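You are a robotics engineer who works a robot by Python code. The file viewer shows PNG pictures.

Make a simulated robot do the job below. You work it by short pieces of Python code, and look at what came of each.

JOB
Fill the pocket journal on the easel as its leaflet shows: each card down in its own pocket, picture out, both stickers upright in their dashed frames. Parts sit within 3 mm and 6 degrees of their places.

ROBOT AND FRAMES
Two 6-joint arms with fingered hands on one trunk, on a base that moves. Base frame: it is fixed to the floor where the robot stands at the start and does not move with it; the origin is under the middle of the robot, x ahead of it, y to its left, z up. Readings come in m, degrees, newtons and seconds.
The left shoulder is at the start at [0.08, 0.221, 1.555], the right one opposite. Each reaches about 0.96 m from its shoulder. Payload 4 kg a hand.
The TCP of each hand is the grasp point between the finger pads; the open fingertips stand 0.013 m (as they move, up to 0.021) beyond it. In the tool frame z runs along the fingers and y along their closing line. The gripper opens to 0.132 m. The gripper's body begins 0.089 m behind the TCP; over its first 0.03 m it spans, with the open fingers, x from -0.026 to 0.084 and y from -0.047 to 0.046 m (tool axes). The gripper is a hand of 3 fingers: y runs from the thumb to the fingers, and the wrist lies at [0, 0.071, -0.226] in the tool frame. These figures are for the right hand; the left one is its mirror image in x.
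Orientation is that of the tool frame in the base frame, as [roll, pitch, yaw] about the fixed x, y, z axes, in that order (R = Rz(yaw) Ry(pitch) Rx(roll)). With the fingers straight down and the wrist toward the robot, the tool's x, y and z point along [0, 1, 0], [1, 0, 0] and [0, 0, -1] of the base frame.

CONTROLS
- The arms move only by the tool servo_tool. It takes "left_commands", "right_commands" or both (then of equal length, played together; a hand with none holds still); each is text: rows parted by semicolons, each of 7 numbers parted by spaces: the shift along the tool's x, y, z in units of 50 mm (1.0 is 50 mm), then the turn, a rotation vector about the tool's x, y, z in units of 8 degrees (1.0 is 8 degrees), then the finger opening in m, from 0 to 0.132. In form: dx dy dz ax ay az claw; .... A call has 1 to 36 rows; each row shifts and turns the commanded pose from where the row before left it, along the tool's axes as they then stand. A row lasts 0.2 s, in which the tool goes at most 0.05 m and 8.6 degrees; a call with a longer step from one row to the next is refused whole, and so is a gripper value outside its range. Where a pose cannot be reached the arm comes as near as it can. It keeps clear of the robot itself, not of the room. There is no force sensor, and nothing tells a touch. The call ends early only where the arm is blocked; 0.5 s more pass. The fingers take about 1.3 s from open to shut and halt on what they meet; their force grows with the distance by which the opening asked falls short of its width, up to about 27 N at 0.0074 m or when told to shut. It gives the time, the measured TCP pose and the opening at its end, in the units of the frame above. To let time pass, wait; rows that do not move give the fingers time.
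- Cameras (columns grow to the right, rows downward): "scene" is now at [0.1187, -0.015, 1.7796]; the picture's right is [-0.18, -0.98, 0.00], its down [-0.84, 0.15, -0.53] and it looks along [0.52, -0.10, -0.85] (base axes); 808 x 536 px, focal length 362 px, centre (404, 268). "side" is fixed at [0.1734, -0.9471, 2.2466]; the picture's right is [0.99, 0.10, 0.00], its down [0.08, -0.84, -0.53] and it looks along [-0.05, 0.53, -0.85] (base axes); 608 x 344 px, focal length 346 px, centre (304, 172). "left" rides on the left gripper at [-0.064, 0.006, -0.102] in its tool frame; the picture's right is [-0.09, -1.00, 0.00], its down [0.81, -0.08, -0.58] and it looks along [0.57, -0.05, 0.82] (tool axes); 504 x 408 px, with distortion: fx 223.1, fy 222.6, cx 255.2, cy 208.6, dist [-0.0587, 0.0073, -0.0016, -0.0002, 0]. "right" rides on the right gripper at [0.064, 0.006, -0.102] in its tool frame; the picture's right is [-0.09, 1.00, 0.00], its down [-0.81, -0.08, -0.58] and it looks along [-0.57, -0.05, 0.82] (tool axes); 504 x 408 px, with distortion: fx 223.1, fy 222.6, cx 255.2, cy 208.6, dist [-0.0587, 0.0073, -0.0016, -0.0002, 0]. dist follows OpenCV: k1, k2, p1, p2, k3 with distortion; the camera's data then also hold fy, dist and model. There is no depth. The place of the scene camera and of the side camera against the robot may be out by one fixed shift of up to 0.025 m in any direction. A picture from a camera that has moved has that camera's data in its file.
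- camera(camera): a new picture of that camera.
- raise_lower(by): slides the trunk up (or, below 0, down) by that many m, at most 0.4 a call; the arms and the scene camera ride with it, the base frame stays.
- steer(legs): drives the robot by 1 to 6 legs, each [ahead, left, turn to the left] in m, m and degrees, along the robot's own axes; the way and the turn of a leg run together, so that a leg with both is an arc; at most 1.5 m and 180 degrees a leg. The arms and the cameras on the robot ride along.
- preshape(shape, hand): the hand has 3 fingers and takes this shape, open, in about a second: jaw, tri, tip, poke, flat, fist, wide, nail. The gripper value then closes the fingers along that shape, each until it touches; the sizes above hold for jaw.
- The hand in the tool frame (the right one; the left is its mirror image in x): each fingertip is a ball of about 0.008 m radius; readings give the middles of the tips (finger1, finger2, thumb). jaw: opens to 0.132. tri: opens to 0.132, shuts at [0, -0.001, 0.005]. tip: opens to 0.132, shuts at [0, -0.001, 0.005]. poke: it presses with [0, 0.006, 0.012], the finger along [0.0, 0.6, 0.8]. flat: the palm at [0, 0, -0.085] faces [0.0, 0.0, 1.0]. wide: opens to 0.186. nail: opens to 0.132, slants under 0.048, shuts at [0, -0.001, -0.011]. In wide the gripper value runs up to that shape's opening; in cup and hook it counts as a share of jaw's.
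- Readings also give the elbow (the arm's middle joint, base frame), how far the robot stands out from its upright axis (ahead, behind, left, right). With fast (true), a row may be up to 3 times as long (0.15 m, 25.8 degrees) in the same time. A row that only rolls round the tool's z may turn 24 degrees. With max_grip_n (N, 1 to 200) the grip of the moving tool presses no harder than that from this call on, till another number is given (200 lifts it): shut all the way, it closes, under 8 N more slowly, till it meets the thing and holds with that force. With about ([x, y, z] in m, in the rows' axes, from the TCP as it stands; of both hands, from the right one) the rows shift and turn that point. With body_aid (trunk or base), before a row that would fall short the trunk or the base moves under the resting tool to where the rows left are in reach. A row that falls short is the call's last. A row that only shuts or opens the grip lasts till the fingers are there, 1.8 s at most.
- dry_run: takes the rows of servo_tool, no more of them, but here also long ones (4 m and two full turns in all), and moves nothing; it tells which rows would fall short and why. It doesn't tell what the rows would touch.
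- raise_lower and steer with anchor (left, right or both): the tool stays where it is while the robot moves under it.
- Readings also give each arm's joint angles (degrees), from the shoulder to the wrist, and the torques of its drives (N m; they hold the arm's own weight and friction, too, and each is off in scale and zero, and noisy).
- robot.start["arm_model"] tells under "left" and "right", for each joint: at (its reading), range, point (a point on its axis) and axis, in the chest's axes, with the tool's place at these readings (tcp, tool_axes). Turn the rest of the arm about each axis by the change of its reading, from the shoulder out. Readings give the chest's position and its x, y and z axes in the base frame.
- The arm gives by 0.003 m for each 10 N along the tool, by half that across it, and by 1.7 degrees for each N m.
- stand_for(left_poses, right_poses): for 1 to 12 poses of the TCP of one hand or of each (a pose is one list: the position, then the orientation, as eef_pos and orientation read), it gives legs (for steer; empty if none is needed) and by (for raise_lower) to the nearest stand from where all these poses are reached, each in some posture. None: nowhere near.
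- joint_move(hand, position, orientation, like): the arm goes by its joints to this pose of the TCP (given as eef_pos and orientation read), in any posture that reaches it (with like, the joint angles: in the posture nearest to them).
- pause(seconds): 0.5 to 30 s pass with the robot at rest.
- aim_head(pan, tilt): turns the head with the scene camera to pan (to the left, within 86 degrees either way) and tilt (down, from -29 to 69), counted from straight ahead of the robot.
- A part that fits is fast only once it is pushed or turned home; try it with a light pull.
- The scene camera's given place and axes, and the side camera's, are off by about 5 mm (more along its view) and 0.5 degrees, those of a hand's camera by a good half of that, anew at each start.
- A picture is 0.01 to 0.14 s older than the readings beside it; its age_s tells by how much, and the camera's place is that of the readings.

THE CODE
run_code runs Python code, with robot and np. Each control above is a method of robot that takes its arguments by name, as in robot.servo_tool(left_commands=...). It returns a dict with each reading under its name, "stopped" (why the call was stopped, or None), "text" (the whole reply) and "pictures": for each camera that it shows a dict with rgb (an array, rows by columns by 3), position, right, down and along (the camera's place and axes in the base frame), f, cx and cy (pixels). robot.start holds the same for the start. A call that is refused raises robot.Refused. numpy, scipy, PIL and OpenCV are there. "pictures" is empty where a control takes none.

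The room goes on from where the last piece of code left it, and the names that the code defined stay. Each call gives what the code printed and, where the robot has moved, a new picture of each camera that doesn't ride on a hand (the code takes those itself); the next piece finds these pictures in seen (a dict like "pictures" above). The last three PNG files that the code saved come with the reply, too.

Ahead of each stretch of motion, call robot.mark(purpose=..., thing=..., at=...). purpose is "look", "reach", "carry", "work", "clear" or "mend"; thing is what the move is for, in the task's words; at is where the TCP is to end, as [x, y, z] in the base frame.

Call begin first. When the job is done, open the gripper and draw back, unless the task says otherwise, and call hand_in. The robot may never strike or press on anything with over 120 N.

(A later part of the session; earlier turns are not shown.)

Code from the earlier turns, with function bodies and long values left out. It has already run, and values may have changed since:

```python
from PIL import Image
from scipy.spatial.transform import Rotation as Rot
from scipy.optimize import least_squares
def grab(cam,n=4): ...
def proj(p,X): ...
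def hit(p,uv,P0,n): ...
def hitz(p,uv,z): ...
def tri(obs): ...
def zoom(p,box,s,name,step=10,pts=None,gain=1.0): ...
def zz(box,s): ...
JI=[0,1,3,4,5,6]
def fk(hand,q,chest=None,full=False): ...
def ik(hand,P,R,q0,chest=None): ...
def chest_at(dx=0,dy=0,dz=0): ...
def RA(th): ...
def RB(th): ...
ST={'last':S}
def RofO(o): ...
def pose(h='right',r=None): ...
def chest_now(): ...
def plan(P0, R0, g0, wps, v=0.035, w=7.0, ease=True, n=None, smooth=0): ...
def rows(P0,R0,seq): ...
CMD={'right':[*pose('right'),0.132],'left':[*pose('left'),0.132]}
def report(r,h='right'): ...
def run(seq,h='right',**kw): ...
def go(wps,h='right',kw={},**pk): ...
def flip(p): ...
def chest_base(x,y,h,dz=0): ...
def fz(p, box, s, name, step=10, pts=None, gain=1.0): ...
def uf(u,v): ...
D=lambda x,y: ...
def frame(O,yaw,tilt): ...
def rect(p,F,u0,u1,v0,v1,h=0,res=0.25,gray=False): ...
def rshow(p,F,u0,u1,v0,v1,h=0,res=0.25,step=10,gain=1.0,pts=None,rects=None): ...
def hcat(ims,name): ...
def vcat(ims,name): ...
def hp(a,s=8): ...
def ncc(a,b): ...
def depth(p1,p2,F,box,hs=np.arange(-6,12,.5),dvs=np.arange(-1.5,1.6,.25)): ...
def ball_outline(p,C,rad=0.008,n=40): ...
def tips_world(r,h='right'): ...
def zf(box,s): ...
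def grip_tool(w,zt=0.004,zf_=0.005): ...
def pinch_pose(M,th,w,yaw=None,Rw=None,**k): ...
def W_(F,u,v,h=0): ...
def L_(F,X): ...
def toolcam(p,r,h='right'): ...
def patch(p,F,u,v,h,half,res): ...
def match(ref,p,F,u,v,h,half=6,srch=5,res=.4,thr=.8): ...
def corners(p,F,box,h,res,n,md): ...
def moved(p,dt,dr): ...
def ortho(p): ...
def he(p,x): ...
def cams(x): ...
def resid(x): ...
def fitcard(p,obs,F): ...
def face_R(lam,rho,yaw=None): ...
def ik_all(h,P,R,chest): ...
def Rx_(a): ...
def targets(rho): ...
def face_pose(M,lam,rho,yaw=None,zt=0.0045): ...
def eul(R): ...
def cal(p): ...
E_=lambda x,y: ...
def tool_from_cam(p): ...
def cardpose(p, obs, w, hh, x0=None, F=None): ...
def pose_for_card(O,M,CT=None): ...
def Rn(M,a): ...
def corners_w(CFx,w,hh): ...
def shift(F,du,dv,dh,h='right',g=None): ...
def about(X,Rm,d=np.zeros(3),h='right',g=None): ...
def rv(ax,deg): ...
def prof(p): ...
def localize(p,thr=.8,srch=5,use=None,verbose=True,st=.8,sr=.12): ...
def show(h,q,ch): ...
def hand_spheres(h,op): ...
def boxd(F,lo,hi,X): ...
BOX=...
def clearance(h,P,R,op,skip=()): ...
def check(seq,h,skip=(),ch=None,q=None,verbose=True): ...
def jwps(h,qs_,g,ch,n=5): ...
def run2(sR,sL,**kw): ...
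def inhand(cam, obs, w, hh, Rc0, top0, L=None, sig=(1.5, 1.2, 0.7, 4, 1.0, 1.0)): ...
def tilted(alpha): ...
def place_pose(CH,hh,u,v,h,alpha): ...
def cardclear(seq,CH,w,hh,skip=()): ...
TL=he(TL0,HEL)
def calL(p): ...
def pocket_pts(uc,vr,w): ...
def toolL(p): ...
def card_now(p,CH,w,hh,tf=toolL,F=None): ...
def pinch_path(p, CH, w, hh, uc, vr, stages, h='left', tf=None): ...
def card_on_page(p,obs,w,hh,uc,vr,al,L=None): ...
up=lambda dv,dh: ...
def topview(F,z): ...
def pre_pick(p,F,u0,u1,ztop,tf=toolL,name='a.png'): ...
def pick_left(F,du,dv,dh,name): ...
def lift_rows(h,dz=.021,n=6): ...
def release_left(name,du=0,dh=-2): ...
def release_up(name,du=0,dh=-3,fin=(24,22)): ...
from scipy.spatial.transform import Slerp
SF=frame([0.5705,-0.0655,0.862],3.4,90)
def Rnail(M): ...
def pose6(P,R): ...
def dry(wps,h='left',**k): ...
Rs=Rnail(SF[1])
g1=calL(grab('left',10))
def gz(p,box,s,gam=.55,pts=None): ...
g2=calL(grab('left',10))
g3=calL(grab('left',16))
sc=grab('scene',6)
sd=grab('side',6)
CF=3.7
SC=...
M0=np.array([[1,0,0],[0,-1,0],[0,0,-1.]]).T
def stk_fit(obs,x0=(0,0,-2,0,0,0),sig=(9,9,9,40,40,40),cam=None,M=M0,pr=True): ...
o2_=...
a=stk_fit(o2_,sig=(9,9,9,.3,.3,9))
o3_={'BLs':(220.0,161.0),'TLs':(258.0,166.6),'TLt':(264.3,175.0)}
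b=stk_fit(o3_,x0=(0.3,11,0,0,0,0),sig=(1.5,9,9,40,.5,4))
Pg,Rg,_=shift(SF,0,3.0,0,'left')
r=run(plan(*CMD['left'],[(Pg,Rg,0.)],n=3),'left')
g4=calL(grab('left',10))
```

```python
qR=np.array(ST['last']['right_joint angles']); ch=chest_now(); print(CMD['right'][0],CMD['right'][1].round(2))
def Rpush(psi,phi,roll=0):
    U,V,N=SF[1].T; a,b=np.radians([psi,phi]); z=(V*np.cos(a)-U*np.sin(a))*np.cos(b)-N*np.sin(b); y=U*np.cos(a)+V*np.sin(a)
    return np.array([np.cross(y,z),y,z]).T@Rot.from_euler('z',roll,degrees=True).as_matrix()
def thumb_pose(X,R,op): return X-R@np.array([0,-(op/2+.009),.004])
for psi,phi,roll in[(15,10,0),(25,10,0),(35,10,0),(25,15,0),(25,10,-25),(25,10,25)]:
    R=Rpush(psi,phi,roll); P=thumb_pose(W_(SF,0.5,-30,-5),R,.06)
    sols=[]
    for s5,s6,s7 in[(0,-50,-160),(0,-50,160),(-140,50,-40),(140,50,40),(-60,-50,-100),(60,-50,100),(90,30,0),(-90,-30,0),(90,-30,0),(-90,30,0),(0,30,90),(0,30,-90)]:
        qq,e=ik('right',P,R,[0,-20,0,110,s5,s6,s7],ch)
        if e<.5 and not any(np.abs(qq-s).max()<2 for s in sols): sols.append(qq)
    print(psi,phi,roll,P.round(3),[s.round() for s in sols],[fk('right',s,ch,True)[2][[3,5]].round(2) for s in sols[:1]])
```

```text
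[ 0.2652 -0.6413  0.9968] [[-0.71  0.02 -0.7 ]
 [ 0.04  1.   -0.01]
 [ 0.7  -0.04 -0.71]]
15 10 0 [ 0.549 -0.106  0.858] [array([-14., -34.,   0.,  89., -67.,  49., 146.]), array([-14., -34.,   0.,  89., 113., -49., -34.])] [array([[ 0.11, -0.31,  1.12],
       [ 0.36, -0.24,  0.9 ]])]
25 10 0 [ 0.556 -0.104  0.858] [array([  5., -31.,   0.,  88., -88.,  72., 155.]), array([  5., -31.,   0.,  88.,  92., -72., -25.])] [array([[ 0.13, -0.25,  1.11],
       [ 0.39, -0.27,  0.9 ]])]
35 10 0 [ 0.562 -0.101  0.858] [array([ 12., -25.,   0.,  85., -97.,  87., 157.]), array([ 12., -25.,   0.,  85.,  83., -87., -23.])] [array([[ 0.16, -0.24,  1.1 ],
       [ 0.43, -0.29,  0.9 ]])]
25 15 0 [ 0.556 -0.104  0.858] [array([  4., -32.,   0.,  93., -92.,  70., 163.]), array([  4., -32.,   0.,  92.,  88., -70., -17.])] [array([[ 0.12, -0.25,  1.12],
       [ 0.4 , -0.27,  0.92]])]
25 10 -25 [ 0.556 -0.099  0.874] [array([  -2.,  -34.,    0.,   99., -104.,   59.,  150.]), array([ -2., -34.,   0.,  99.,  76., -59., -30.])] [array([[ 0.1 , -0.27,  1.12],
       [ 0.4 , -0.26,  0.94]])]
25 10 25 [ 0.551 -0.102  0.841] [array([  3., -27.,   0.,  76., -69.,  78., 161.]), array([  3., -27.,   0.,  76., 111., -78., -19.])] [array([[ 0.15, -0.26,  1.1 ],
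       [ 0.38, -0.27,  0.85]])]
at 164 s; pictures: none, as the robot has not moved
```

```python
BOX['block']=(SF,(-104,-4.6,-42),(34,25,-2))
BOX['table']=(BOX['table'][0],(-480,780,-230),(1100,821,262))
def left_spheres():
    P,R,g=CMD['left']; S_=[((0,-.0065,-.013),.009),((0,-.03,-.024),.0105),((0,-.055,-.05),.012),((0,-.04,-.08),.012)]
    for s in(-1,1): S_+=[((s*.012,.003,-.011),.009),((s*.012,.015,-.015),.009),((s*.012,.027,-.02),.0095),((s*.012,.038,-.032),.01),((s*.012,.05,-.046),.012),((s*.012,.04,-.08),.012)]
    S_+=[((0,-.018,-.112),.03),((0,.018,-.112),.03),((0,0,-.14),.042),((0,.035,-.183),.045),((0,.071,-.226),.06),((-.068,.006,-.106),.02)]
    return P+np.array([s[0] for s in S_])@R.T,np.array([s[1] for s in S_])
def hh_clear(P,R,op):
    c,rad=hand_spheres('right',op); X=P+c@R.T; Y,ry=left_spheres()
    D=np.linalg.norm(X[:,None]-Y[None],axis=2)-rad[:,None]-ry[None]; i=np.unravel_index(D.argmin(),D.shape); return round(D.min()*1000,1),int(i[0]),int(i[1])
Rpu=Rpush(20,10); OPP=.06
for v in(-60,-45,-33,-19):
    P=thumb_pose(W_(SF,0.5,v,-6),Rpu,OPP); print(v,hh_clear(P,Rpu,OPP),clearance('right',P,Rpu,OPP))
Pso=thumb_pose(W_(SF,45,-115,25),Rpu,OPP); qs,e=ik('right',Pso,Rpu,[0,-32,0,90,100,-60,-30],ch); print(Pso,qs.round(),e)
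for P,R,g in jwps('right',[qR,qs],OPP,ch,n=12): print(P.round(3),R[:,2].round(2),clearance('right',P,R,g),hh_clear(P,R,g))
print(robot.start['text'][3000:3300])
```

```text
-60 (np.float64(23.3), 0, 13) (15.0, 'table', 4)
-45 (np.float64(12.4), 0, 12) (15.0, 'table', 4)
-33 (np.float64(6.6), 0, 12) (15.0, 'table', 4)
-19 (np.float64(2.2), 0, 11) (5.4, 'block', 0)
[ 0.4702 -0.1546  0.8877] [  64.  -42.    0.   98.   59. -115.  -36.] 10.954211984782043
[ 0.256 -0.683  1.009] [-0.78 -0.25 -0.58] (273.3, 'table', 16) (np.float64(379.2), 16, 20)
[ 0.269 -0.713  1.024] [-0.77 -0.48 -0.41] (252.6, 'table', 16) (np.float64(362.8), 16, 20)
[ 0.3   -0.732  1.036] [-0.68 -0.7  -0.25] (233.8, 'table', 16) (np.float64(346.4), 16, 20)
[ 0.346 -0.736  1.04 ] [-0.49 -0.86 -0.1 ] (217.3, 'table', 16) (np.float64(330.1), 16, 20)
[ 0.402 -0.721  1.033] [-0.24 -0.97 -0.  ] (195.6, 'table', 14) (np.float64(313.9), 16, 20)
[ 0.46  -0.684  1.012] [ 0.06 -1.    0.04] (163.9, 'table', 14) (np.float64(298.1), 16, 20)
[ 0.512 -0.625  0.981] [ 0.36 -0.93  0.02] (131.2, 'table', 12) (np.float64(282.9), 16, 20)
[ 0.549 -0.546  0.945] [ 0.63 -0.77 -0.05] (76.8, 'ledge', 1) (np.float64(268.3), 16, 20)
[ 0.565 -0.451  0.911] [ 0.83 -0.54 -0.13] (37.0, 'ledge', 0) (np.float64(246.7), 14, 20)
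[ 0.558 -0.347  0.885] [ 0.95 -0.24 -0.2 ] (35.3, 'ledge', 0) (np.float64(185.8), 2, 14)
[ 0.528 -0.243  0.876] [ 0.97  0.08 -0.23] (38.4, 'table', 0) (np.float64(104.0), 1, 14)
[ 0.479 -0.15   0.887] [ 0.9   0.39 -0.19] (50.3, 'table', 4) (np.float64(46.3), 0, 14)
at 164 s; pictures: none, as the robot has not moved
```

```python
sc=grab('scene',4)
hcat([rshow(g1,(W_(SF,0,0,-41),SF[1]),-110,200,-60,160,res=.4,step=20)],'a.png')
TB=(np.array([0.6337,-0.3289,0.821]),frame([0,0,0],3.5,90)[1])
BOX['easelbase']=(TB,(-155,-35,0),(155,130,35))
res=[]
for psi in(25,35,45):
  for phi in(5,15,25):
    for roll in(0,-20,-40):
      for op in(.05,.07):
        R=Rpush(psi,phi,roll); qq=np.array([10,-25,0,88,85,-85,-25.]); hh_=[];cl=[];Q=[];em=0
        for (u,v,h_) in[(0.5,-20,-6),(0.5,-33,-6),(0.5,-45,-6),(20,-65,0)]:
            P=thumb_pose(W_(SF,u,v,h_),R,op); qq,e=ik('right',P,R,qq,ch); Q.append(qq); em=max(em,e)
            hh_.append(hh_clear(P,R,op)[0]); c_,rad=hand_spheres('right',op); X=P+c_[1:]@R.T
            cl.append(min((boxd(*b,X)-rad[1:]*1000).min() for b in BOX.values()))
        if em<.5: print(psi,phi,roll,op,'hh',np.round(hh_),'cl',np.round(cl),Q[0].round()[JI],Q[-1].round()[JI])
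```

```text
25 5 0 0.05 hh [ 3.  7. 12. 22.] cl [15. 15. 15. 21.] [  3. -28.  82.  98. -73. -33.] [ 22. -33.  85.  87. -88. -34.]
25 5 0 0.07 hh [ 3.  7. 12. 22.] cl [ 1. 11. 15. 21.] [  7. -27.  82.  95. -76. -32.] [ 26. -32.  85.  84. -91. -34.]
25 5 -20 0.05 hh [ 3.  7. 12. 22.] cl [19. 19. 21. 41.] [ -1. -31.  91.  86. -62. -38.] [ 16. -37.  94.  79. -76. -42.]
25 5 -20 0.07 hh [ 3.  7. 12. 22.] cl [20. 24. 26. 40.] [  3. -31.  92.  84. -65. -37.] [ 21. -36.  95.  76. -80. -42.]
25 5 -40 0.05 hh [ 3.  7. 12. 22.] cl [20. 21. 23. 39.] [-10. -35.  99.  74. -47. -39.] [  3. -41. 102.  73. -57. -47.]
25 5 -40 0.07 hh [ 3.  7. 12. 22.] cl [23. 23. 25. 40.] [ -6. -35. 100.  72. -50. -39.] [  8. -41. 103.  71. -61. -47.]
25 15 0 0.05 hh [ 3.  7. 12. 22.] cl [15. 15. 15. 21.] [  1. -31.  92.  89. -67. -17.] [ 18. -36.  95.  82. -82. -20.]
25 15 0 0.07 hh [ 3.  7. 12. 22.] cl [ 2. 12. 15. 21.] [  5. -30.  92.  87. -71. -17.] [ 22. -35.  95.  79. -85. -20.]
25 15 -20 0.05 hh [ 3.  7. 12. 22.] cl [19. 19. 20. 44.] [ -3. -33. 100.  74. -60. -19.] [ 10. -39. 103.  72. -71. -26.]
25 15 -20 0.07 hh [ 3.  7. 12. 22.] cl [22. 24. 30. 38.] [  0. -33. 100.  73. -64. -20.] [ 14. -38. 103.  70. -75. -26.]
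25 15 -40 0.05 hh [ 3.  7. 12. 22.] cl [25. 25. 25. 42.] [-12. -35. 106.  57. -50. -17.] [ -4. -42. 110.  60. -55. -26.]
25 15 -40 0.07 hh [ 3.  7. 12. 22.] cl [27. 27. 29. 43.] [ -9. -35. 107.  57. -53. -18.] [  0. -42. 111.  59. -59. -27.]
25 25 0 0.05 hh [ 3.  7. 12. 22.] cl [16. 16. 16. 22.] [ -2. -32. 100.  79. -64.   0.] [ 11. -38. 103.  75. -76.  -5.]
25 25 0 0.07 hh [ 1.  7. 12. 22.] cl [ 2. 12. 16. 22.] [  2. -32. 100.  78. -68.  -0.] [ 16. -38. 103.  74. -80.  -6.]
25 25 -20 0.05 hh [ 3.  7. 12. 22.] cl [18. 18. 18. 43.] [ -7. -33. 106.  63. -62.  -1.] [  3. -40. 110.  63. -69.  -8.]
25 25 -20 0.07 hh [ 3.  7. 12. 22.] cl [22. 25. 30. 36.] [ -4. -32. 106.  62. -65.  -1.] [  7. -39. 110.  62. -72.  -9.]
25 25 -40 0.05 hh [ 3.  7. 12. 22.] cl [22. 22. 22. 43.] [-15. -33. 111.  45. -58.   1.] [ -9. -41. 115.  47. -60.  -6.]
25 25 -40 0.07 hh [ 3.  7. 12. 22.] cl [28. 31. 32. 46.] [-12. -33. 112.  45. -61.   0.] [ -6. -40. 116.  47. -63.  -7.]
35 5 0 0.05 hh [ 3.  7. 12. 22.] cl [13. 13. 14. 21.] [ 11. -23.  80.  87. -87. -30.] [ 25. -28.  83.  79. -99. -32.]
35 5 0 0.07 hh [ 3.  7. 12. 22.] cl [ 6.  7. 11. 21.] [ 13. -22.  79.  86. -89. -30.] [  27.  -27.   83.   78. -101.  -32.]
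35 5 -20 0.05 hh [ 3.  7. 12. 22.] cl [14. 14. 14. 39.] [  8. -27.  89.  77. -79. -38.] [ 23. -32.  93.  71. -90. -43.]
35 5 -20 0.07 hh [ 3.  7. 12. 22.] cl [20. 23. 25. 34.] [ 11. -26.  89.  76. -81. -37.] [ 25. -31.  93.  70. -92. -42.]
35 5 -40 0.05 hh [ 3.  7. 12. 22.] cl [19. 21. 23. 38.] [  3. -31.  97.  68. -66. -44.] [ 16. -36. 101.  64. -77. -52.]
35 5 -40 0.07 hh [ 3.  7. 12. 22.] cl [22. 23. 24. 39.] [  5. -30.  98.  67. -69. -44.] [ 18. -36. 102.  63. -79. -51.]
35 15 0 0.05 hh [ 3.  7. 12. 22.] cl [12. 12. 12. 21.] [  9. -26.  89.  80. -83. -16.] [ 22. -31.  93.  74. -95. -20.]
35 15 0 0.07 hh [ 3.  7. 12. 22.] cl [ 6.  6. 11. 21.] [ 11. -25.  89.  79. -85. -16.] [ 25. -30.  93.  73. -97. -20.]
35 15 -20 0.05 hh [ 3.  7. 12. 22.] cl [12. 12. 12. 37.] [  5. -28.  97.  69. -77. -23.] [ 17. -34. 101.  65. -87. -29.]
35 15 -20 0.07 hh [ 3.  7. 12. 22.] cl [23. 26. 27. 33.] [  7. -28.  98.  68. -79. -23.] [ 19. -33. 101.  64. -89. -29.]
35 15 -40 0.05 hh [ 3.  7. 12. 22.] cl [22. 22. 22. 41.] [ -2. -31. 104.  56. -68. -27.] [  9. -37. 108.  56. -75. -35.]
35 15 -40 0.07 hh [ 3.  7. 12. 22.] cl [27. 27. 28. 42.] [ -0. -31. 105.  56. -70. -27.] [ 10. -37. 109.  55. -77. -35.]
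35 25 0 0.05 hh [ 2.  7. 12. 22.] cl [11. 11. 11. 22.] [  6. -28.  97.  73. -81.  -1.] [ 17. -33. 101.  69. -90.  -6.]
35 25 0 0.07 hh [-0.  7. 12. 22.] cl [ 5.  5. 11. 22.] [  8. -27.  97.  72. -83.  -2.] [ 20. -32. 101.  68. -93.  -7.]
35 25 -20 0.05 hh [ 3.  7. 12. 22.] cl [11. 11. 11. 35.] [  1. -28. 104.  60. -78.  -7.] [ 10. -35. 108.  59. -84. -14.]
35 25 -20 0.07 hh [ 1.  7. 12. 22.] cl [26. 26. 26. 32.] [  3. -28. 104.  60. -80.  -7.] [ 12. -34. 108.  58. -87. -14.]
35 25 -40 0.05 hh [ 3.  7. 12. 22.] cl [19. 19. 19. 36.] [ -7. -30. 110.  47. -72. -11.] [  1. -37. 114.  47. -76. -18.]
35 25 -40 0.07 hh [ 2.  7. 12. 22.] cl [27. 31. 32. 45.] [ -5. -29. 110.  46. -74. -11.] [  2. -36. 115.  47. -78. -18.]
45 5 0 0.05 hh [ 3.  7. 12. 22.] cl [ 6.  6.  6. 21.] [ 13. -17.  76.  80. -98. -29.] [  25.  -22.   81.   74. -107.  -32.]
45 5 0 0.07 hh [ 3.  7. 12. 22.] cl [-6.  1. 12.  8.] [ 15. -16.  75.  80. -99. -29.] [  26.  -21.   80.   74. -108.  -31.]
45 5 -20 0.05 hh [ 3.  7. 12. 22.] cl [ 7.  7.  7. 29.] [ 12. -21.  86.  71. -91. -39.] [  23.  -26.   90.   66. -100.  -44.]
45 5 -20 0.07 hh [ 3.  7. 12. 22.] cl [15. 19. 21. 28.] [ 13. -20.  86.  71. -92. -39.] [  24.  -25.   90.   66. -101.  -43.]
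45 5 -40 0.05 hh [ 3.  7. 12. 22.] cl [18. 21. 22. 37.] [  8. -25.  94.  63. -80. -48.] [ 19. -31.  98.  59. -89. -55.]
45 5 -40 0.07 hh [ 3.  7. 12. 22.] cl [21. 23. 24. 38.] [  9. -25.  95.  62. -82. -48.] [ 20. -30.  99.  59. -91. -54.]
45 15 0 0.05 hh [ 3.  7. 12. 22.] cl [ 6.  5.  5. 21.] [ 12. -20.  86.  75. -95. -16.] [  22.  -26.   90.   70. -104.  -20.]
45 15 0 0.07 hh [ 2.  7. 12. 22.] cl [-6.  1. 13.  9.] [ 13. -19.  85.  74. -96. -16.] [  23.  -24.   90.   69. -105.  -20.]
45 15 -20 0.05 hh [ 3.  7. 12. 22.] cl [ 6.  5.  5. 27.] [  8. -23.  94.  64. -90. -26.] [ 18. -29.  99.  61. -97. -31.]
45 15 -20 0.07 hh [ 3.  7. 12. 22.] cl [20. 20. 19. 29.] [ 10. -22.  94.  64. -91. -25.] [ 19. -28.  99.  61. -99. -31.]
45 15 -40 0.05 hh [ 3.  7. 12. 20.] cl [21. 20. 20. 34.] [  3. -26. 102.  54. -81. -34.] [ 13. -32. 106.  52. -87. -41.]
45 15 -40 0.07 hh [ 3.  7. 12. 22.] cl [25. 27. 28. 41.] [  4. -25. 102.  54. -83. -33.] [ 14. -31. 107.  52. -89. -40.]
45 25 0 0.05 hh [-0.  7. 12. 22.] cl [ 5.  4.  4. 22.] [  8. -22.  94.  69. -93.  -3.] [  18.  -28.   99.   66. -101.   -8.]
45 25 0 0.07 hh [-2.  7. 12. 22.] cl [ 0.  4. 14. 10.] [ 10. -21.  93.  69. -94.  -3.] [  19.  -26.   98.   65. -102.   -8.]
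45 25 -20 0.05 hh [ 2.  7. 12. 22.] cl [ 5.  4.  4. 25.] [  4. -23. 101.  58. -90. -12.] [ 12. -29. 105.  55. -96. -18.]
45 25 -20 0.07 hh [-0.  7. 12. 22.] cl [25. 18. 16. 31.] [  5. -22. 101.  57. -91. -12.] [ 13. -28. 105.  55. -97. -17.]
45 25 -40 0.05 hh [ 3.  7. 12. 18.] cl [19. 18. 18. 29.] [ -2. -25. 107.  46. -84. -20.] [  5. -32. 112.  45. -88. -26.]
45 25 -40 0.07 hh [ 1.  7. 12. 22.] cl [25. 31. 30. 42.] [ -1. -24. 107.  46. -86. -19.] [  6. -31. 112.  45. -89. -26.]
at 164 s; pictures: a.png
```

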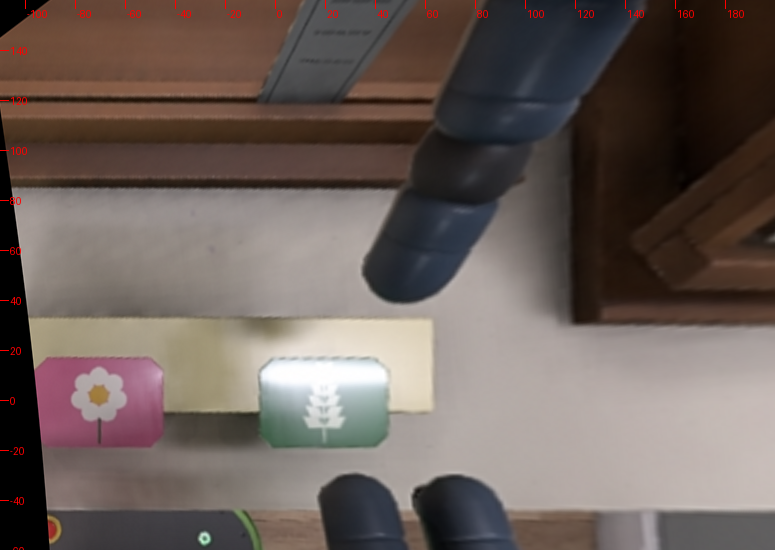

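```python
Rpu=Rpush(35,15,-20); OPP=.07
for (u,v,h_) in[(110,-75,70),(130,-60,80),(80,-70,50)]:
    Pso=thumb_pose(W_(SF,u,v,h_),Rpu,OPP); qs,e=ik('right',Pso,Rpu,[19,-33,0,101,64,-89,-29],ch); print(Pso.round(3),qs.round(),round(e,1))
    w_=jwps('right',[qR,qs],.022,ch,n=16)
    print(min((clearance('right',*x)[:2] for x in w_)),min(hh_clear(*x) for x in w_), np.array([x[0] for x in w_]).max(0).round(3))
```

```text
[ 0.528 -0.212  0.948] [  46.  -32.    0.  114.   56. -115.  -30.] 12.1
(40.5, 'uppk') (np.float64(90.9), 0, 15) [ 0.654 -0.206  1.127]
[ 0.544 -0.231  0.958] [  46.  -30.    0.  114.   58. -115.  -27.] 17.2
(39.0, 'uppk') (np.float64(103.9), 0, 18) [ 0.663 -0.223  1.136]
[ 0.531 -0.182  0.928] [  40.  -32.    0.  110.   58. -111.  -30.] 0.0
(23.9, 'uppk') (np.float64(67.5), 0, 14) [ 0.665 -0.182  1.11 ]
at 164 s; pictures: none, as the robot has not moved
```

```python
BOX['rightkit']=(TB,(160,-60,0),(700,300,130))
Ppre=thumb_pose(W_(SF,3,-46,-5),Rpu,OPP)
for qm in ([70,-20,0,112,110,-35,-10],[75,-25,0,112,105,-40,-15],[65,-28,0,112,100,-40,-15],[60,-32,0,112,100,-40,-15]):
    qm=np.array(qm,float); Pm,Rm=fk('right',qm,ch); w_=jwps('right',[qR,qm],.022,ch,n=12)
    A=np.array([x[0] for x in w_]); d=(Pm-A[0]); d/=np.linalg.norm(d); dev=np.linalg.norm((A-A[0])-np.outer((A-A[0])@d,d),axis=1).max()
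    print(qm,Pm.round(3),Rm[:,2].round(2),min((clearance('right',*x)[:2] for x in w_)),'dev',dev.round(3))
    qe,e=ik('right',thumb_pose(W_(SF,25,-68,5),Rpu,OPP),Rpu,[19,-33,0,101,64,-89,-29],ch)
    w2=jwps('right',[qm,qe],OPP,ch,n=12); print('   ',qe.round(),min((clearance('right',*x)[:2] for x in w2)),min(hh_clear(*x) for x in w2),np.array([x[0] for x in w2]).max(0).round(3))
```

```text
[ 70. -20.   0. 112. 110. -35. -10.] [ 0.49  -0.698  1.105] [ 0.23 -0.97  0.11] (148.1, 'rightkit') dev 0.084
    [ 22. -34.   0. 103.  63. -91. -29.] (10.9, 'blueIn') (np.float64(22.5), 0, 13) [ 0.657 -0.127  1.093]
[ 75. -25.   0. 112. 105. -40. -15.] [ 0.462 -0.671  1.074] [ 0.23 -0.97  0.11] (143.1, 'rightkit') dev 0.087
    [ 22. -34.   0. 103.  63. -91. -29.] (17.8, 'blueIn') (np.float64(22.5), 0, 13) [ 0.64  -0.127  1.062]
[ 65. -28.   0. 112. 100. -40. -15.] [ 0.524 -0.614  1.046] [ 0.41 -0.91  0.06] (88.4, 'rightkit') dev 0.093
    [ 22. -34.   0. 103.  63. -91. -29.] (15.2, 'lowpk') (np.float64(22.5), 0, 13) [ 0.639 -0.127  1.036]
[ 60. -32.   0. 112. 100. -40. -15.] [ 0.539 -0.566  1.018] [ 0.49 -0.87 -0.01] (60.3, 'rightkit') dev 0.091
    [ 22. -34.   0. 103.  63. -91. -29.] (19.4, 'lowpk') (np.float64(22.5), 0, 13) [ 0.63  -0.127  1.011]
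at 164 s; pictures: none, as the robot has not moved
```

```python
from scipy.optimize import minimize
qm=np.array([70,-22,0,112,108,-38,-12.]); Pm,Rm=fk('right',qm,ch)
qe,e=ik('right',thumb_pose(W_(SF,22,-66,2),Rpu,OPP),Rpu,[19,-33,0,101,64,-89,-29],ch)
def bez(x,n=16):
    c=(qm+qe)/2; c[JI]+=x; t=np.linspace(0,1,n+1)[1:,None]
    return (1-t)**2*qm+2*t*(1-t)*c+t*t*qe
def cost(x):
    Qs=bez(x,12); pen=0
    for i,qq in enumerate(Qs[:-1]):
        P,R=fk('right',qq,ch); op=.022+(OPP-.022)*(i+1)/12
        c_=clearance('right',P,R,op)[0]; pen+=max(0,(50 if i<10 else 35)-c_)**2+max(0,45-hh_clear(P,R,op)[0])**2+max(0,-qq[5]-105)**2*5+max(0,-qq[1]-50)**2*5
    return pen+0.02*np.sum(x**2)
s=minimize(cost,np.zeros(6),method='Powell',options={'maxiter':6,'xtol':.5}); print(s.x.round(),s.fun)
Qs=bez(s.x,16)
for i,qq in enumerate(Qs):
    P,R=fk('right',qq,ch); op=.022+(OPP-.022)*(i+1)/16; print(qq.round(),P.round(3),clearance('right',P,R,op)[:2],hh_clear(P,R,op)[0],fk('right',qq,ch,True)[2][[3,5]].round(2).tolist())
print(Pm,eul(Rm))
```

```text
[ 8. -7. 38.  1.  1. -4.] 32.47017478475417
[ 68. -24.   0. 116. 105. -41. -13.] [ 0.518 -0.652  1.123] (144.6, 'rightkit') 306.2 [[0.24, -0.16, 1.1], [0.37, -0.47, 1.07]]
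[ 65. -25.   0. 119. 103. -44. -15.] [ 0.54  -0.623  1.145] (149.3, 'rightkit') 294.0 [[0.23, -0.15, 1.1], [0.38, -0.46, 1.09]]
[ 63. -26.   0. 122. 100. -47. -16.] [ 0.56  -0.593  1.161] (152.8, 'rightkit') 282.3 [[0.22, -0.15, 1.1], [0.38, -0.45, 1.1]]
[ 60. -27.   0. 124.  97. -50. -18.] [ 0.579 -0.561  1.17 ] (156.1, 'rightkit') 271.0 [[0.22, -0.14, 1.11], [0.39, -0.44, 1.11]]
[ 58. -28.   0. 125.  95. -54. -19.] [ 0.597 -0.528  1.173] (158.9, 'rightkit') 259.9 [[0.21, -0.14, 1.11], [0.39, -0.43, 1.11]]
[ 55. -29.   0. 126.  92. -57. -20.] [ 0.612 -0.495  1.17 ] (155.0, 'tealIn') 248.8 [[0.2, -0.14, 1.11], [0.4, -0.42, 1.11]]
[ 52. -30.   0. 126.  89. -60. -21.] [ 0.626 -0.46   1.161] (138.6, 'tealIn') 226.9 [[0.19, -0.14, 1.11], [0.4, -0.41, 1.11]]
[ 49. -31.   0. 126.  86. -63. -22.] [ 0.637 -0.425  1.146] (118.9, 'tealIn') 204.9 [[0.18, -0.14, 1.11], [0.4, -0.4, 1.11]]
[ 46. -32.   0. 125.  84. -67. -23.] [ 0.644 -0.388  1.126] (96.9, 'yellowIn') 182.9 [[0.17, -0.14, 1.12], [0.41, -0.39, 1.1]]
[ 43. -32.   0. 123.  81. -70. -24.] [ 0.648 -0.351  1.101] (80.5, 'jtop') 161.5 [[0.16, -0.15, 1.12], [0.41, -0.38, 1.09]]
[ 39. -33.   0. 121.  78. -73. -25.] [ 0.646 -0.313  1.071] (61.8, 'uplip') 139.8 [[0.15, -0.16, 1.12], [0.42, -0.37, 1.07]]
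[ 36. -33.   0. 119.  75. -76. -26.] [ 0.639 -0.274  1.037] (54.1, 'uppk') 111.1 [[0.14, -0.16, 1.12], [0.42, -0.36, 1.06]]
[ 32. -33.   0. 115.  72. -80. -27.] [ 0.625 -0.234  1.   ] (52.5, 'uppk') 83.6 [[0.14, -0.17, 1.12], [0.42, -0.35, 1.04]]
[ 28. -33.   0. 111.  70. -83. -28.] [ 0.603 -0.195  0.96 ] (47.9, 'orangeIn') 62.2 [[0.13, -0.18, 1.12], [0.42, -0.33, 1.01]]
[ 24. -33.   0. 107.  67. -86. -28.] [ 0.572 -0.158  0.92 ] (40.7, 'lowpk') 29.8 [[0.12, -0.19, 1.12], [0.41, -0.32, 0.99]]
[ 20. -33.   0. 102.  64. -90. -29.] [ 0.532 -0.124  0.88 ] (33.9, 'easelbase') 21.8 [[0.12, -0.2, 1.12], [0.41, -0.31, 0.96]]
[ 0.4956 -0.6788  1.0938] [-52.492205863579386, -78.65802081725371, 159.42715205046358]
at 164 s; pictures: none, as the robot has not moved
```

```python
qm=np.array([56,-25,0,114,98,-52,-18.]); Pm,Rm=fk('right',qm,ch)
w_=jwps('right',[qR,qm],.022,ch,n=12); A=np.array([Pm*0+fk('right',qR,ch)[0]]+[x[0] for x in w_]); d=(Pm-A[0]); d/=np.linalg.norm(d)
print(Pm.round(3),min((clearance('right',*x)[:2] for x in w_)),'dev',np.linalg.norm((A-A[0])-np.outer((A-A[0])@d,d),axis=1).max().round(3))
Pe=thumb_pose(W_(SF,22,-66,2),Rpu,OPP)
sl=Slerp([0,1],Rot.from_matrix([Rm,Rpu]))
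wpsR=[(np.array([0.60,-0.30,1.03]),sl(.65).as_matrix(),.05),(Pe,Rpu,OPP),(Ppre,Rpu,OPP)]
seq=plan(Pm,Rm,.022,wpsR,v=.03,smooth=3)
Q=check(seq,'right',q=qm)
for qq,x in zip(Q,seq): print(qq.round(),x[0].round(3),clearance('right',*x)[:2],hh_clear(*x)[0],fk('right',qq,ch,True)[2][3].round(2))
```

```text
[ 0.614 -0.547  1.097] (98.5, 'rightkit') dev 0.145
right 22 rows; clearance (26.8, 'easelbase', 5, 'row', 21) ik err 0.0 q min [  10.  -34.  100.   64. -102.  -29.] max [ 62. -26. 119.  98. -52. -17.]
[ 56. -26.   0. 114.  98. -52. -18.] [ 0.614 -0.54   1.095] (99.8, 'rightkit') 263.3 [ 0.21 -0.16  1.1 ]
[ 56. -26.   0. 115.  97. -55. -18.] [ 0.613 -0.529  1.092] (102.4, 'rightkit') 262.0 [ 0.21 -0.15  1.1 ]
[ 58. -27.   0. 115.  95. -60. -18.] [ 0.612 -0.513  1.088] (106.1, 'rightkit') 259.7 [ 0.21 -0.15  1.11]
[ 59. -28.   0. 116.  93. -66. -18.] [ 0.611 -0.491  1.082] (108.8, 'uplip') 248.3 [ 0.21 -0.14  1.11]
[ 61. -29.   0. 116.  90. -74. -17.] [ 0.61  -0.465  1.075] (102.8, 'uplip') 236.3 [ 0.21 -0.13  1.11]
[ 62. -30.   0. 117.  87. -81. -18.] [ 0.608 -0.437  1.067] (99.3, 'uplip') 223.3 [ 0.21 -0.13  1.11]
[ 62. -30.   0. 118.  84. -87. -18.] [ 0.606 -0.409  1.06 ] (96.7, 'uplip') 210.2 [ 0.21 -0.12  1.11]
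[ 61. -31.   0. 118.  81. -92. -18.] [ 0.605 -0.38   1.052] (95.2, 'uplip') 194.3 [ 0.21 -0.12  1.11]
[ 59. -31.   0. 119.  79. -96. -18.] [ 0.603 -0.351  1.043] (94.7, 'uppk') 177.1 [ 0.2  -0.12  1.12]
[  57.  -31.    0.  119.   76. -100.  -19.] [ 0.6   -0.324  1.034] (93.4, 'uppk') 155.9 [ 0.2  -0.13  1.12]
[  54.  -31.    0.  118.   73. -102.  -20.] [ 0.595 -0.298  1.022] (90.2, 'uppk') 138.2 [ 0.19 -0.13  1.12]
[  51.  -32.    0.  117.   71. -102.  -22.] [ 0.589 -0.274  1.006] (85.6, 'uppk') 122.7 [ 0.18 -0.13  1.12]
[  49.  -33.    0.  116.   69. -102.  -24.] [ 0.581 -0.251  0.988] (83.5, 'blueIn') 104.5 [ 0.17 -0.13  1.12]
[  45.  -34.    0.  114.   68. -102.  -26.] [ 0.573 -0.23   0.97 ] (77.1, 'lowpk') 87.4 [ 0.16 -0.14  1.12]
[  42.  -34.    0.  112.   66. -100.  -28.] [ 0.564 -0.208  0.951] (67.6, 'lowpk') 74.5 [ 0.15 -0.14  1.12]
[ 37. -34.   0. 109.  65. -99. -29.] [ 0.556 -0.186  0.933] (61.5, 'lowpk') 55.2 [ 0.14 -0.15  1.12]
[ 32. -34.   0. 107.  64. -96. -29.] [ 0.548 -0.165  0.915] (51.6, 'ledge') 31.7 [ 0.13 -0.17  1.12]
[ 27. -34.   0. 105.  64. -94. -29.] [ 0.542 -0.145  0.899] (40.1, 'easelbase') 18.3 [ 0.13 -0.18  1.12]
[ 21. -33.   0. 103.  64. -91. -28.] [ 0.54  -0.129  0.886] (32.2, 'easelbase') 14.6 [ 0.13 -0.2   1.12]
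[ 16. -32.   0. 101.  65. -87. -27.] [ 0.542 -0.117  0.879] (30.6, 'easelbase') 14.2 [ 0.12 -0.22  1.12]
[ 12. -32.   0. 100.  66. -83. -26.] [ 0.546 -0.109  0.875] (27.5, 'easelbase') 13.0 [ 0.12 -0.23  1.12]
[ 10. -31.   0. 100.  67. -81. -25.] [ 0.55  -0.104  0.873] (26.8, 'easelbase') 11.7 [ 0.13 -0.24  1.11]
at 164 s; pictures: none, as the robot has not moved
```

```python
robot.mark(purpose='mend',thing='green tree sticker',at=Ppre.tolist())
r=robot.joint_move(hand='right',position=Pm.tolist(),orientation=[float(x) for x in eul(Rm)],like=qm.tolist()); ST['last']=r
CMD['right']=[Pm,Rm,.022]; report(r,'right'); report(r,'left')
print(robot.dry_run(right_commands=rows(Pm,Rm,seq))['text'])
g5=calL(grab('left',6)); g5['read']=r
vcat([gz(g4,(195,150,320,215),9,gam=.55),gz(g5,(195,150,320,215),9,gam=.55)],'a.png')
```

```text
Traceback (most recent call last):
  File "code116", line 2, in <module>
    r=robot.joint_move(hand='right',position=Pm.tolist(),orientation=[float(x) for x in eul(Rm)],like=qm.tolist()); ST['last']=r
Refused: it found no way there; nothing moved
at 164 s; pictures: scene, side
```

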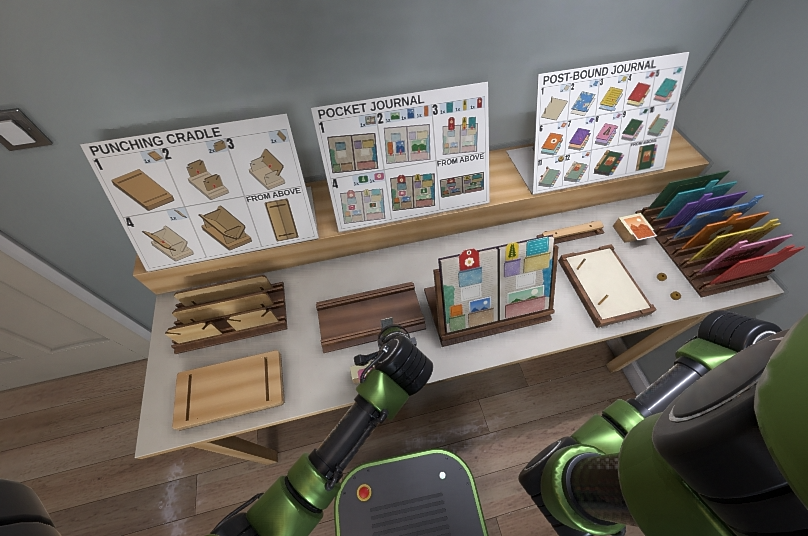

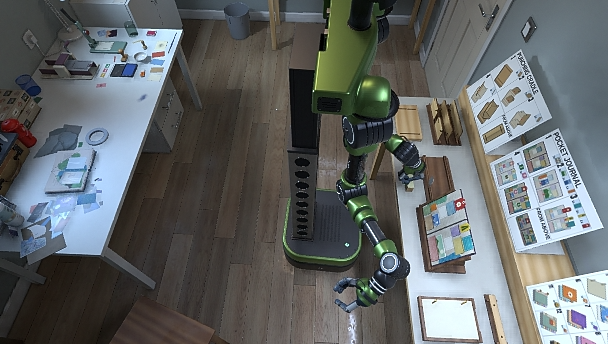

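```python
qp,e=ik('right',Ppre,Rpu,qe,ch); print(qp.round())
def dryq(qs_,n=8):
    w_=jwps('right',qs_,.03,ch,n=n); t=robot.dry_run(right_commands=rows(CMD['right'][0],CMD['right'][1],w_))['text']
    return t.split('right fingertips')[0][:420]
print(dryq([qR,qm],16))
print(dryq([qR,np.array([40,-10,0,114,110,-40,-15.])],16))
print(dryq([qR,qp],24))
print(dry([(Ppre,Rpu,OPP)],h='right',n=1)[:500])
print(robot.stand_for(right_poses=[[float(x) for x in pose6(Ppre,Rpu)]])['text'])
```

```text
[ 10. -31.   0. 100.  67. -81. -25.]
right hand would fall short: row 10 (row 10: the arm can't take that pose from this posture; short by 0.016 m and 4.0 degrees; another posture of the arm reaches the last pose; with body_aid the robot looks for a place from which the rows are in reach)

right hand would fall short: row 11 (row 11: the arm can't take that pose from this posture; short by 0.02 m and 4.0 degrees; another posture of the arm reaches the last pose; with body_aid the robot looks for a place from which the rows are in reach)

right hand would fall short: row 18, 19, 20, 21, 22, 23, 24 (row 18: the arm would meet the robot's body; short by 0.051 m and 10.0 degrees; another posture of the arm reaches the last pose; with body_aid the robot looks for a place from which the rows are in reach)

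right hand would fall short: row 1 (row 1: joint 5 at its end (1 is at the shoulder); short by 0.474 m and 102.0 degrees; another posture of the arm reaches the last pose; with body_aid the robot looks for a place from which the rows are in reach)
right fingertips at the last pose, as now bent (base frame): [[0.566, -0.11, 0.888], [0.567, -0.12, 0.866], [0.541, -0.09, 0.865]]
legs: []
by: 0.0
at 164 s; pictures: scene, side
```

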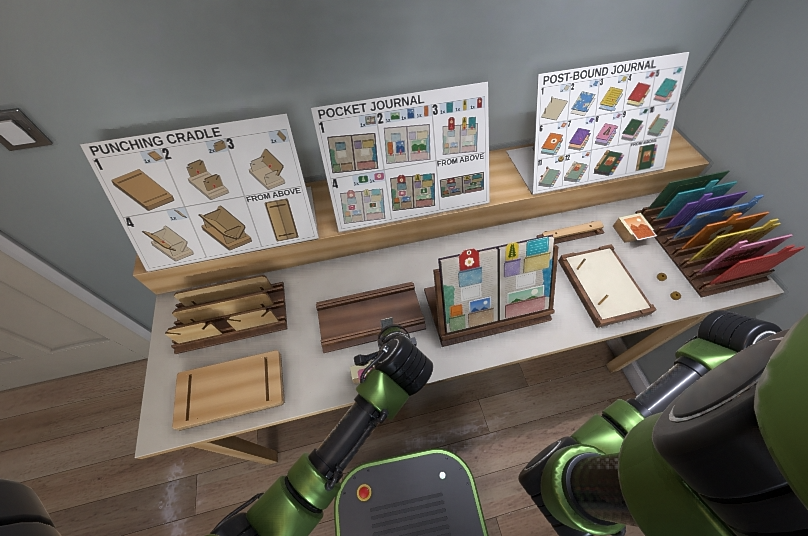

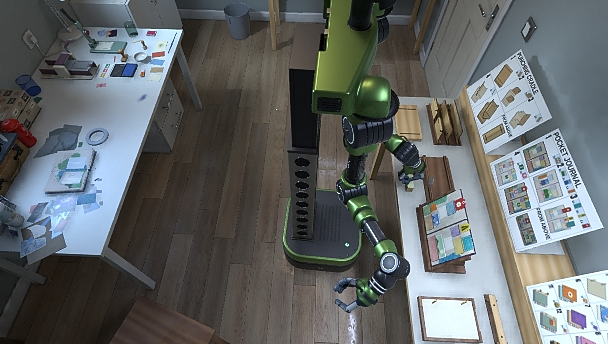

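```python
def dryw(w_):
    t=robot.dry_run(right_commands=rows(CMD['right'][0],CMD['right'][1],w_))['text']
    return t.split('right fingertips')[0][:200].strip()
q0_=qR.copy(); q0_[5]=0; qa=qR.copy(); qa[5]=-40
pre_=jwps('right',[qR,q0_],.03,ch,n=5)+jwps('right',[q0_,qa],.03,ch,n=3)
print(dryw(pre_))
for j1 in(40,25,10,0):
    for j2 in(-15,-22,-30):
        qt=np.array([j1,j2,0,100,67,-81,-25.]); qb=qt.copy(); qb[1]=-8
        w_=pre_+jwps('right',[qa,qb],.03,ch,n=10)+jwps('right',[qb,qt],.03,ch,n=4)
        print(j1,j2,fk('right',qt,ch,True)[2][3].round(2),dryw(w_)[:130])
```

```text
every row is in reach
40 -15 [ 0.24 -0.22  1.08] every row is in reach
40 -22 [ 0.2  -0.2   1.09] every row is in reach
40 -30 [ 0.17 -0.16  1.11] right hand would fall short: row 21, 22 (row 21: the arm would meet the robot's body; short by 0.01 m and 1.0 degrees; the last po
25 -15 [ 0.23 -0.24  1.08] every row is in reach
25 -22 [ 0.19 -0.22  1.09] every row is in reach
25 -30 [ 0.14 -0.2   1.11] right hand would fall short: row 21, 22 (row 21: the arm would meet the robot's body; short by 0.014 m and 1.0 degrees; the last p
10 -15 [ 0.22 -0.25  1.08] every row is in reach
10 -22 [ 0.18 -0.24  1.09] every row is in reach
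10 -30 [ 0.13 -0.24  1.11] every row is in reach
0 -15 [ 0.22 -0.26  1.08] every row is in reach
0 -22 [ 0.18 -0.26  1.09] every row is in reach
0 -30 [ 0.13 -0.26  1.11] every row is in reach
at 164 s; pictures: scene, side
```

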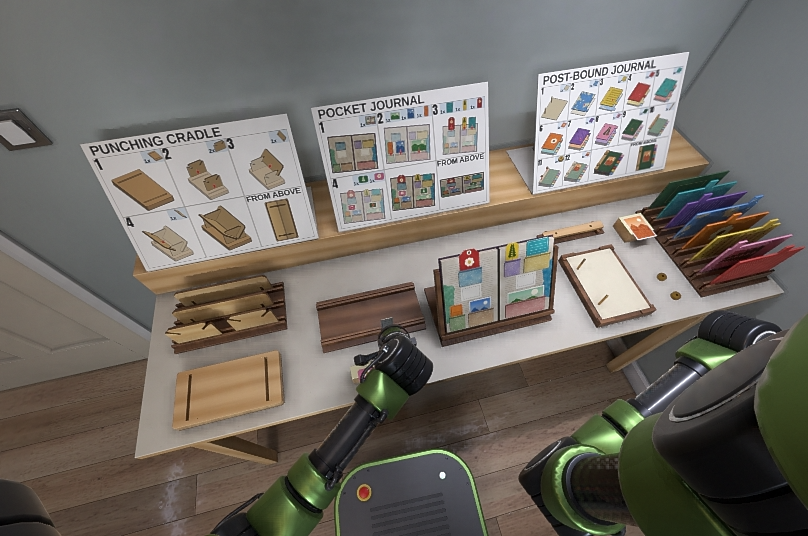

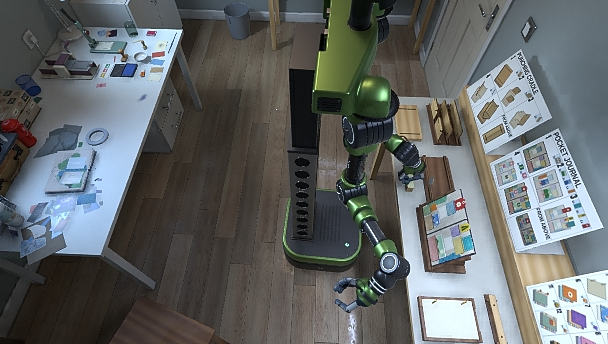

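```python
Rpu=Rpush(45,20,-30); OPP=.066
Ppre=thumb_pose(W_(SF,2,-44,-5),Rpu,OPP); qp,e=ik('right',Ppre,Rpu,qe,ch); print(qp.round(),e)
for v in(-44,-33,-20):
    P=thumb_pose(W_(SF,0.5,v,-6),Rpu,OPP); print(v,hh_clear(P,Rpu,OPP),clearance('right',P,Rpu,OPP,skip=('block',)),ik('right',P,Rpu,qp,ch)[0].round())
qa=qR.copy(); qa[5]=-16
def bez3(x,n):
    c1=qa+(qp-qa)/3; c2=qa+2*(qp-qa)/3; c1[JI]+=x[:6]; c2[JI]+=x[6:]; t=np.linspace(0,1,n+1)[1:,None]
    return (1-t)**3*qa+3*t*(1-t)**2*c1+3*t*t*(1-t)*c2+t**3*qp
opf=lambda t:.022+(OPP-.022)*np.clip((t-.6)/.4,0,1)
def resid(x,n=20):
    out=[]; Pp_=fk('right',qa,ch)[0]
    for i,qq in enumerate(bez3(x,n)):
        t=(i+1)/n; P,R=fk('right',qq,ch); op=opf(t); m=min(1,(1-t)*5)
        out+=[max(0,22+25*m-clearance('right',P,R,op)[0]),max(0,10+25*m-hh_clear(P,R,op)[0]),2*max(0,-qq[5]-107),4*max(0,(-21-max(0,22-qq[0])*.6)-qq[1]),60*np.linalg.norm(P-Pp_),2*max(0,qq[5]+16)]; Pp_=P
    return np.r_[out,.05*x]
s=least_squares(resid,np.zeros(12),diff_step=None,x_scale=10,max_nfev=40,jac='2-point'); print(s.x.round(),s.cost)
Qs=bez3(s.x,20)
for i,qq in enumerate(Qs):
    P,R=fk('right',qq,ch); op=opf((i+1)/20); print(qq.round(),P.round(3),clearance('right',P,R,op)[:2],hh_clear(P,R,op)[0])
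```

```text
[  6. -27.   0. 104.  55. -88. -25.] 6.310611350143231e-13
-44 (np.float64(11.8), 0, 12) (26.0, 'table', 0) [  6. -27.   0. 104.  55. -87. -24.]
-33 (np.float64(6.6), 0, 12) (26.0, 'table', 0) [  5. -26.   0. 103.  55. -87. -24.]
-20 (np.float64(2.6), 0, 11) (26.0, 'table', 0) [  5. -24.   0. 101.  55. -87. -23.]
[-0. -0. -0. -0. -0.  0. -0.  0. -0. -0. -0.  0.] 11446.116234756015
[ 63.  -6.   0. 114. 125. -20.   3.] [ 0.533 -0.767  1.207] (186.8, 'rightkit') 380.0
[ 60.  -7.   0. 113. 121. -23.   2.] [ 0.565 -0.743  1.2  ] (171.2, 'rightkit') 364.5
[ 57.  -9.   0. 113. 117. -27.   0.] [ 0.596 -0.715  1.193] (156.3, 'rightkit') 348.7
[ 54. -10.   0. 112. 114. -30.  -1.] [ 0.626 -0.684  1.184] (142.2, 'rightkit') 332.8
[ 51. -11.   0. 112. 110. -34.  -3.] [ 0.653 -0.651  1.173] (129.0, 'rightkit') 316.8
[ 48. -12.   0. 111. 106. -38.  -4.] [ 0.678 -0.615  1.16 ] (116.8, 'rightkit') 300.6
[ 45. -13.   0. 111. 103. -41.  -6.] [ 0.7   -0.576  1.146] (106.8, 'rightkit') 284.5
[ 42. -14.   0. 110.  99. -45.  -7.] [ 0.718 -0.536  1.13 ] (86.0, 'tealIn') 268.4
[ 39. -15.   0. 110.  95. -48.  -9.] [ 0.731 -0.493  1.113] (58.4, 'tealIn') 252.4
[ 36. -16.   0. 109.  92. -52. -10.] [ 0.74  -0.45   1.094] (36.7, 'tealIn') 236.6
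[ 33. -17.   0. 109.  88. -56. -11.] [ 0.744 -0.406  1.074] (14.8, 'yellowIn') 217.1
[ 30. -18.   0. 108.  84. -59. -13.] [ 0.743 -0.362  1.053] (-0.1, 'jtop') 191.8
[ 27. -20.   0. 107.  81. -63. -14.] [ 0.737 -0.318  1.031] (-8.9, 'jtop') 167.4
[ 24. -21.   0. 107.  77. -66. -16.] [ 0.726 -0.277  1.009] (-11.9, 'uppk') 137.4
[ 21. -22.   0. 106.  73. -70. -17.] [ 0.709 -0.237  0.986] (-16.9, 'page') 110.1
[ 18. -23.   0. 106.  70. -74. -19.] [ 0.687 -0.2    0.963] (-16.6, 'page') 77.7
[ 15. -24.   0. 105.  66. -77. -20.] [ 0.66  -0.166  0.941] (-14.7, 'page') 55.2
[ 12. -25.   0. 105.  62. -81. -22.] [ 0.629 -0.137  0.919] (6.2, 'page') 31.4
[  9. -26.   0. 104.  59. -84. -23.] [ 0.594 -0.112  0.898] (8.8, 'block') -3.7
[  6. -27.   0. 104.  55. -88. -25.] [ 0.556 -0.092  0.878] (21.9, 'block') 10.6
at 164 s; pictures: none, as the robot has not moved
```

```python
def clr(h,P,R,op):
    c,rad=hand_spheres(h,op); X=P+c@R.T; return min((boxd(*b,X)-rad*1000).min() for b in BOX.values())
def hhc(P,R,op):
    c,rad=hand_spheres('right',op); X=P+c@R.T; Y,ry=left_spheres(); return (np.linalg.norm(X[:,None]-Y[None],axis=2)-rad[:,None]-ry[None]).min()*1000
qa=np.array([66,-12,0,110,122,-16,0.]); qz=qR+(qa-qR)*(qR[5]/(qR[5]-qa[5]))
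def resid(x,n=24):
    out=[]; Pp_=fk('right',qa,ch)[0]
    for i,qq in enumerate(bez3(x,n)):
        t=(i+1)/n; P,R=fk('right',qq,ch); op=opf(t); m=min(1,(1-t)*5)
        out+=[max(0,20+25*m-clr('right',P,R,op)),2*max(0,10+25*m-hhc(P,R,op)),2*max(0,-qq[5]-108),5*max(0,(-22-max(0,22-qq[0])*.6)-qq[1]),60*np.linalg.norm(P-Pp_),2*max(0,qq[5]+16)]; Pp_=P
    return np.r_[out,.04*x]
x0=np.array([0,-5,15,-10,-25,0,15,0,20,0,-20,0.])
s=least_squares(resid,x0,x_scale=10,max_nfev=60); print(s.x.round(),s.cost)
Qs=bez3(s.x,20)
for i,qq in enumerate(Qs):
    P,R=fk('right',qq,ch); op=opf((i+1)/20); print(qq.round(),P.round(3),clearance('right',P,R,op)[:2],hh_clear(P,R,op)[0])
```

```text
[ 30. -17.  -3. -29. -41.  -2.  23.  13.  50. -42. -70. -29.] 63.68381268459739
[ 67. -15.   0. 110. 114. -26.  -2.] [ 0.495 -0.736  1.1  ] (148.5, 'rightkit') 347.8
[ 68. -17.   0. 110. 107. -35.  -4.] [ 0.515 -0.705  1.095] (134.6, 'rightkit') 337.4
[ 68. -19.   0. 111. 100. -44.  -6.] [ 0.54  -0.671  1.092] (123.4, 'rightkit') 328.6
[ 68. -20.   0. 112.  93. -53.  -8.] [ 0.565 -0.634  1.091] (112.0, 'rightkit') 321.2
[ 67. -21.   0. 114.  87. -61. -11.] [ 0.588 -0.595  1.09 ] (103.6, 'rightkit') 314.8
[ 66. -22.   0. 116.  81. -69. -14.] [ 0.608 -0.555  1.088] (99.2, 'rightkit') 306.6
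[ 64. -22.   0. 118.  75. -76. -16.] [ 0.623 -0.516  1.086] (101.4, 'rightkit') 287.7
[ 62. -22.   0. 120.  70. -83. -19.] [ 0.633 -0.479  1.083] (91.1, 'uplip') 270.7
[ 59. -22.   0. 123.  66. -89. -21.] [ 0.64  -0.444  1.08 ] (82.8, 'uplip') 248.2
[ 56. -21.   0. 124.  62. -94. -24.] [ 0.643 -0.41   1.077] (77.6, 'uplip') 224.9
[ 52. -21.   0. 126.  58. -98. -26.] [ 0.645 -0.379  1.073] (73.8, 'uplip') 203.3
[  49.  -21.    0.  127.   55. -101.  -28.] [ 0.645 -0.349  1.068] (70.8, 'uplip') 182.7
[  44.  -20.    0.  127.   53. -104.  -29.] [ 0.644 -0.319  1.061] (67.4, 'uplip') 162.3
[  40.  -20.    0.  127.   51. -105.  -30.] [ 0.643 -0.289  1.053] (64.6, 'uplip') 141.4
[  35.  -21.    0.  126.   50. -105.  -31.] [ 0.641 -0.259  1.041] (56.9, 'uplip') 119.1
[  30.  -21.    0.  124.   49. -104.  -31.] [ 0.637 -0.226  1.024] (45.8, 'uplip') 94.9
[  24.  -22.    0.  121.   50. -102.  -30.] [ 0.63  -0.192  1.001] (42.6, 'uplip') 69.3
[ 18. -23.   0. 116.  51. -99. -29.] [ 0.616 -0.157  0.971] (33.8, 'page') 41.9
[ 12. -25.   0. 111.  52. -94. -27.] [ 0.594 -0.122  0.93 ] (37.3, 'block') 23.3
[  6. -27.   0. 104.  55. -88. -25.] [ 0.556 -0.092  0.878] (21.9, 'block') 10.6
at 164 s; pictures: none, as the robot has not moved
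```

```python
dense=[(*fk('right',qq,ch),opf((i+1)/200)) for i,qq in enumerate(bez3(s.x,200))]
print(min(hh_clear(*x) for x in dense),min(clearance('right',*x)[:2] for x in dense))
def resample(start,dense,v=.042,w=8.2,slow=(.012,.06)):
    out=[];P,R=start; Pe=dense[-1][0]; prev=None
    for x in dense:
        vv=slow[0]+(v-slow[0])*min(1,np.linalg.norm(P-Pe)/(2*slow[1]))
        if prev is not None and (np.linalg.norm(x[0]-P)>vv or np.degrees(Rot.from_matrix(R.T@x[1]).magnitude())>w): out.append(prev); P,R=prev[:2]
        prev=x
    return out+[dense[-1]]
first=jwps('right',[qR,qz],.022,ch,n=10)
d2=jwps('right',[qz,qa],.022,ch,n=20)+dense
seqR=first+resample(first[-1][:2],d2)
print(len(seqR)); 
st=[(np.linalg.norm(b[0]-a[0]),np.degrees(Rot.from_matrix(a[1].T@b[1]).magnitude())) for a,b in zip([CMD['right']]+seqR[:-1],seqR)]
print(np.max(st,0))
print(dryw(seqR[:30]),'|',dryw(seqR[:12]+seqR[12::2][:23]+[seqR[-1]]))
print([ (x[0].round(3).tolist()) for x in seqR[-8:]])
```

```text
(np.float64(-13.5), 0, 12) (18.8, 'block')
40
[0.042  8.1935]
right hand would fall short: row 10 (row 10: the arm can't take that pose from this posture; short by 0.003 m and 1.0 degrees; another posture of the arm reaches the last pose; with body_aid the robot | right hand would fall short: row 10, 24, 25, 26, 27 (row 10: the arm can't take that pose from this posture; short by 0.003 m and 1.0 degrees; another posture of the arm reaches the last pose; with bo
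[[0.634, -0.213, 1.016], [0.626, -0.182, 0.993], [0.615, -0.153, 0.967], [0.599, -0.129, 0.939], [0.584, -0.112, 0.916], [0.573, -0.103, 0.901], [0.565, -0.097, 0.89], [0.556, -0.092, 0.878]]
at 164 s; pictures: scene, side
```

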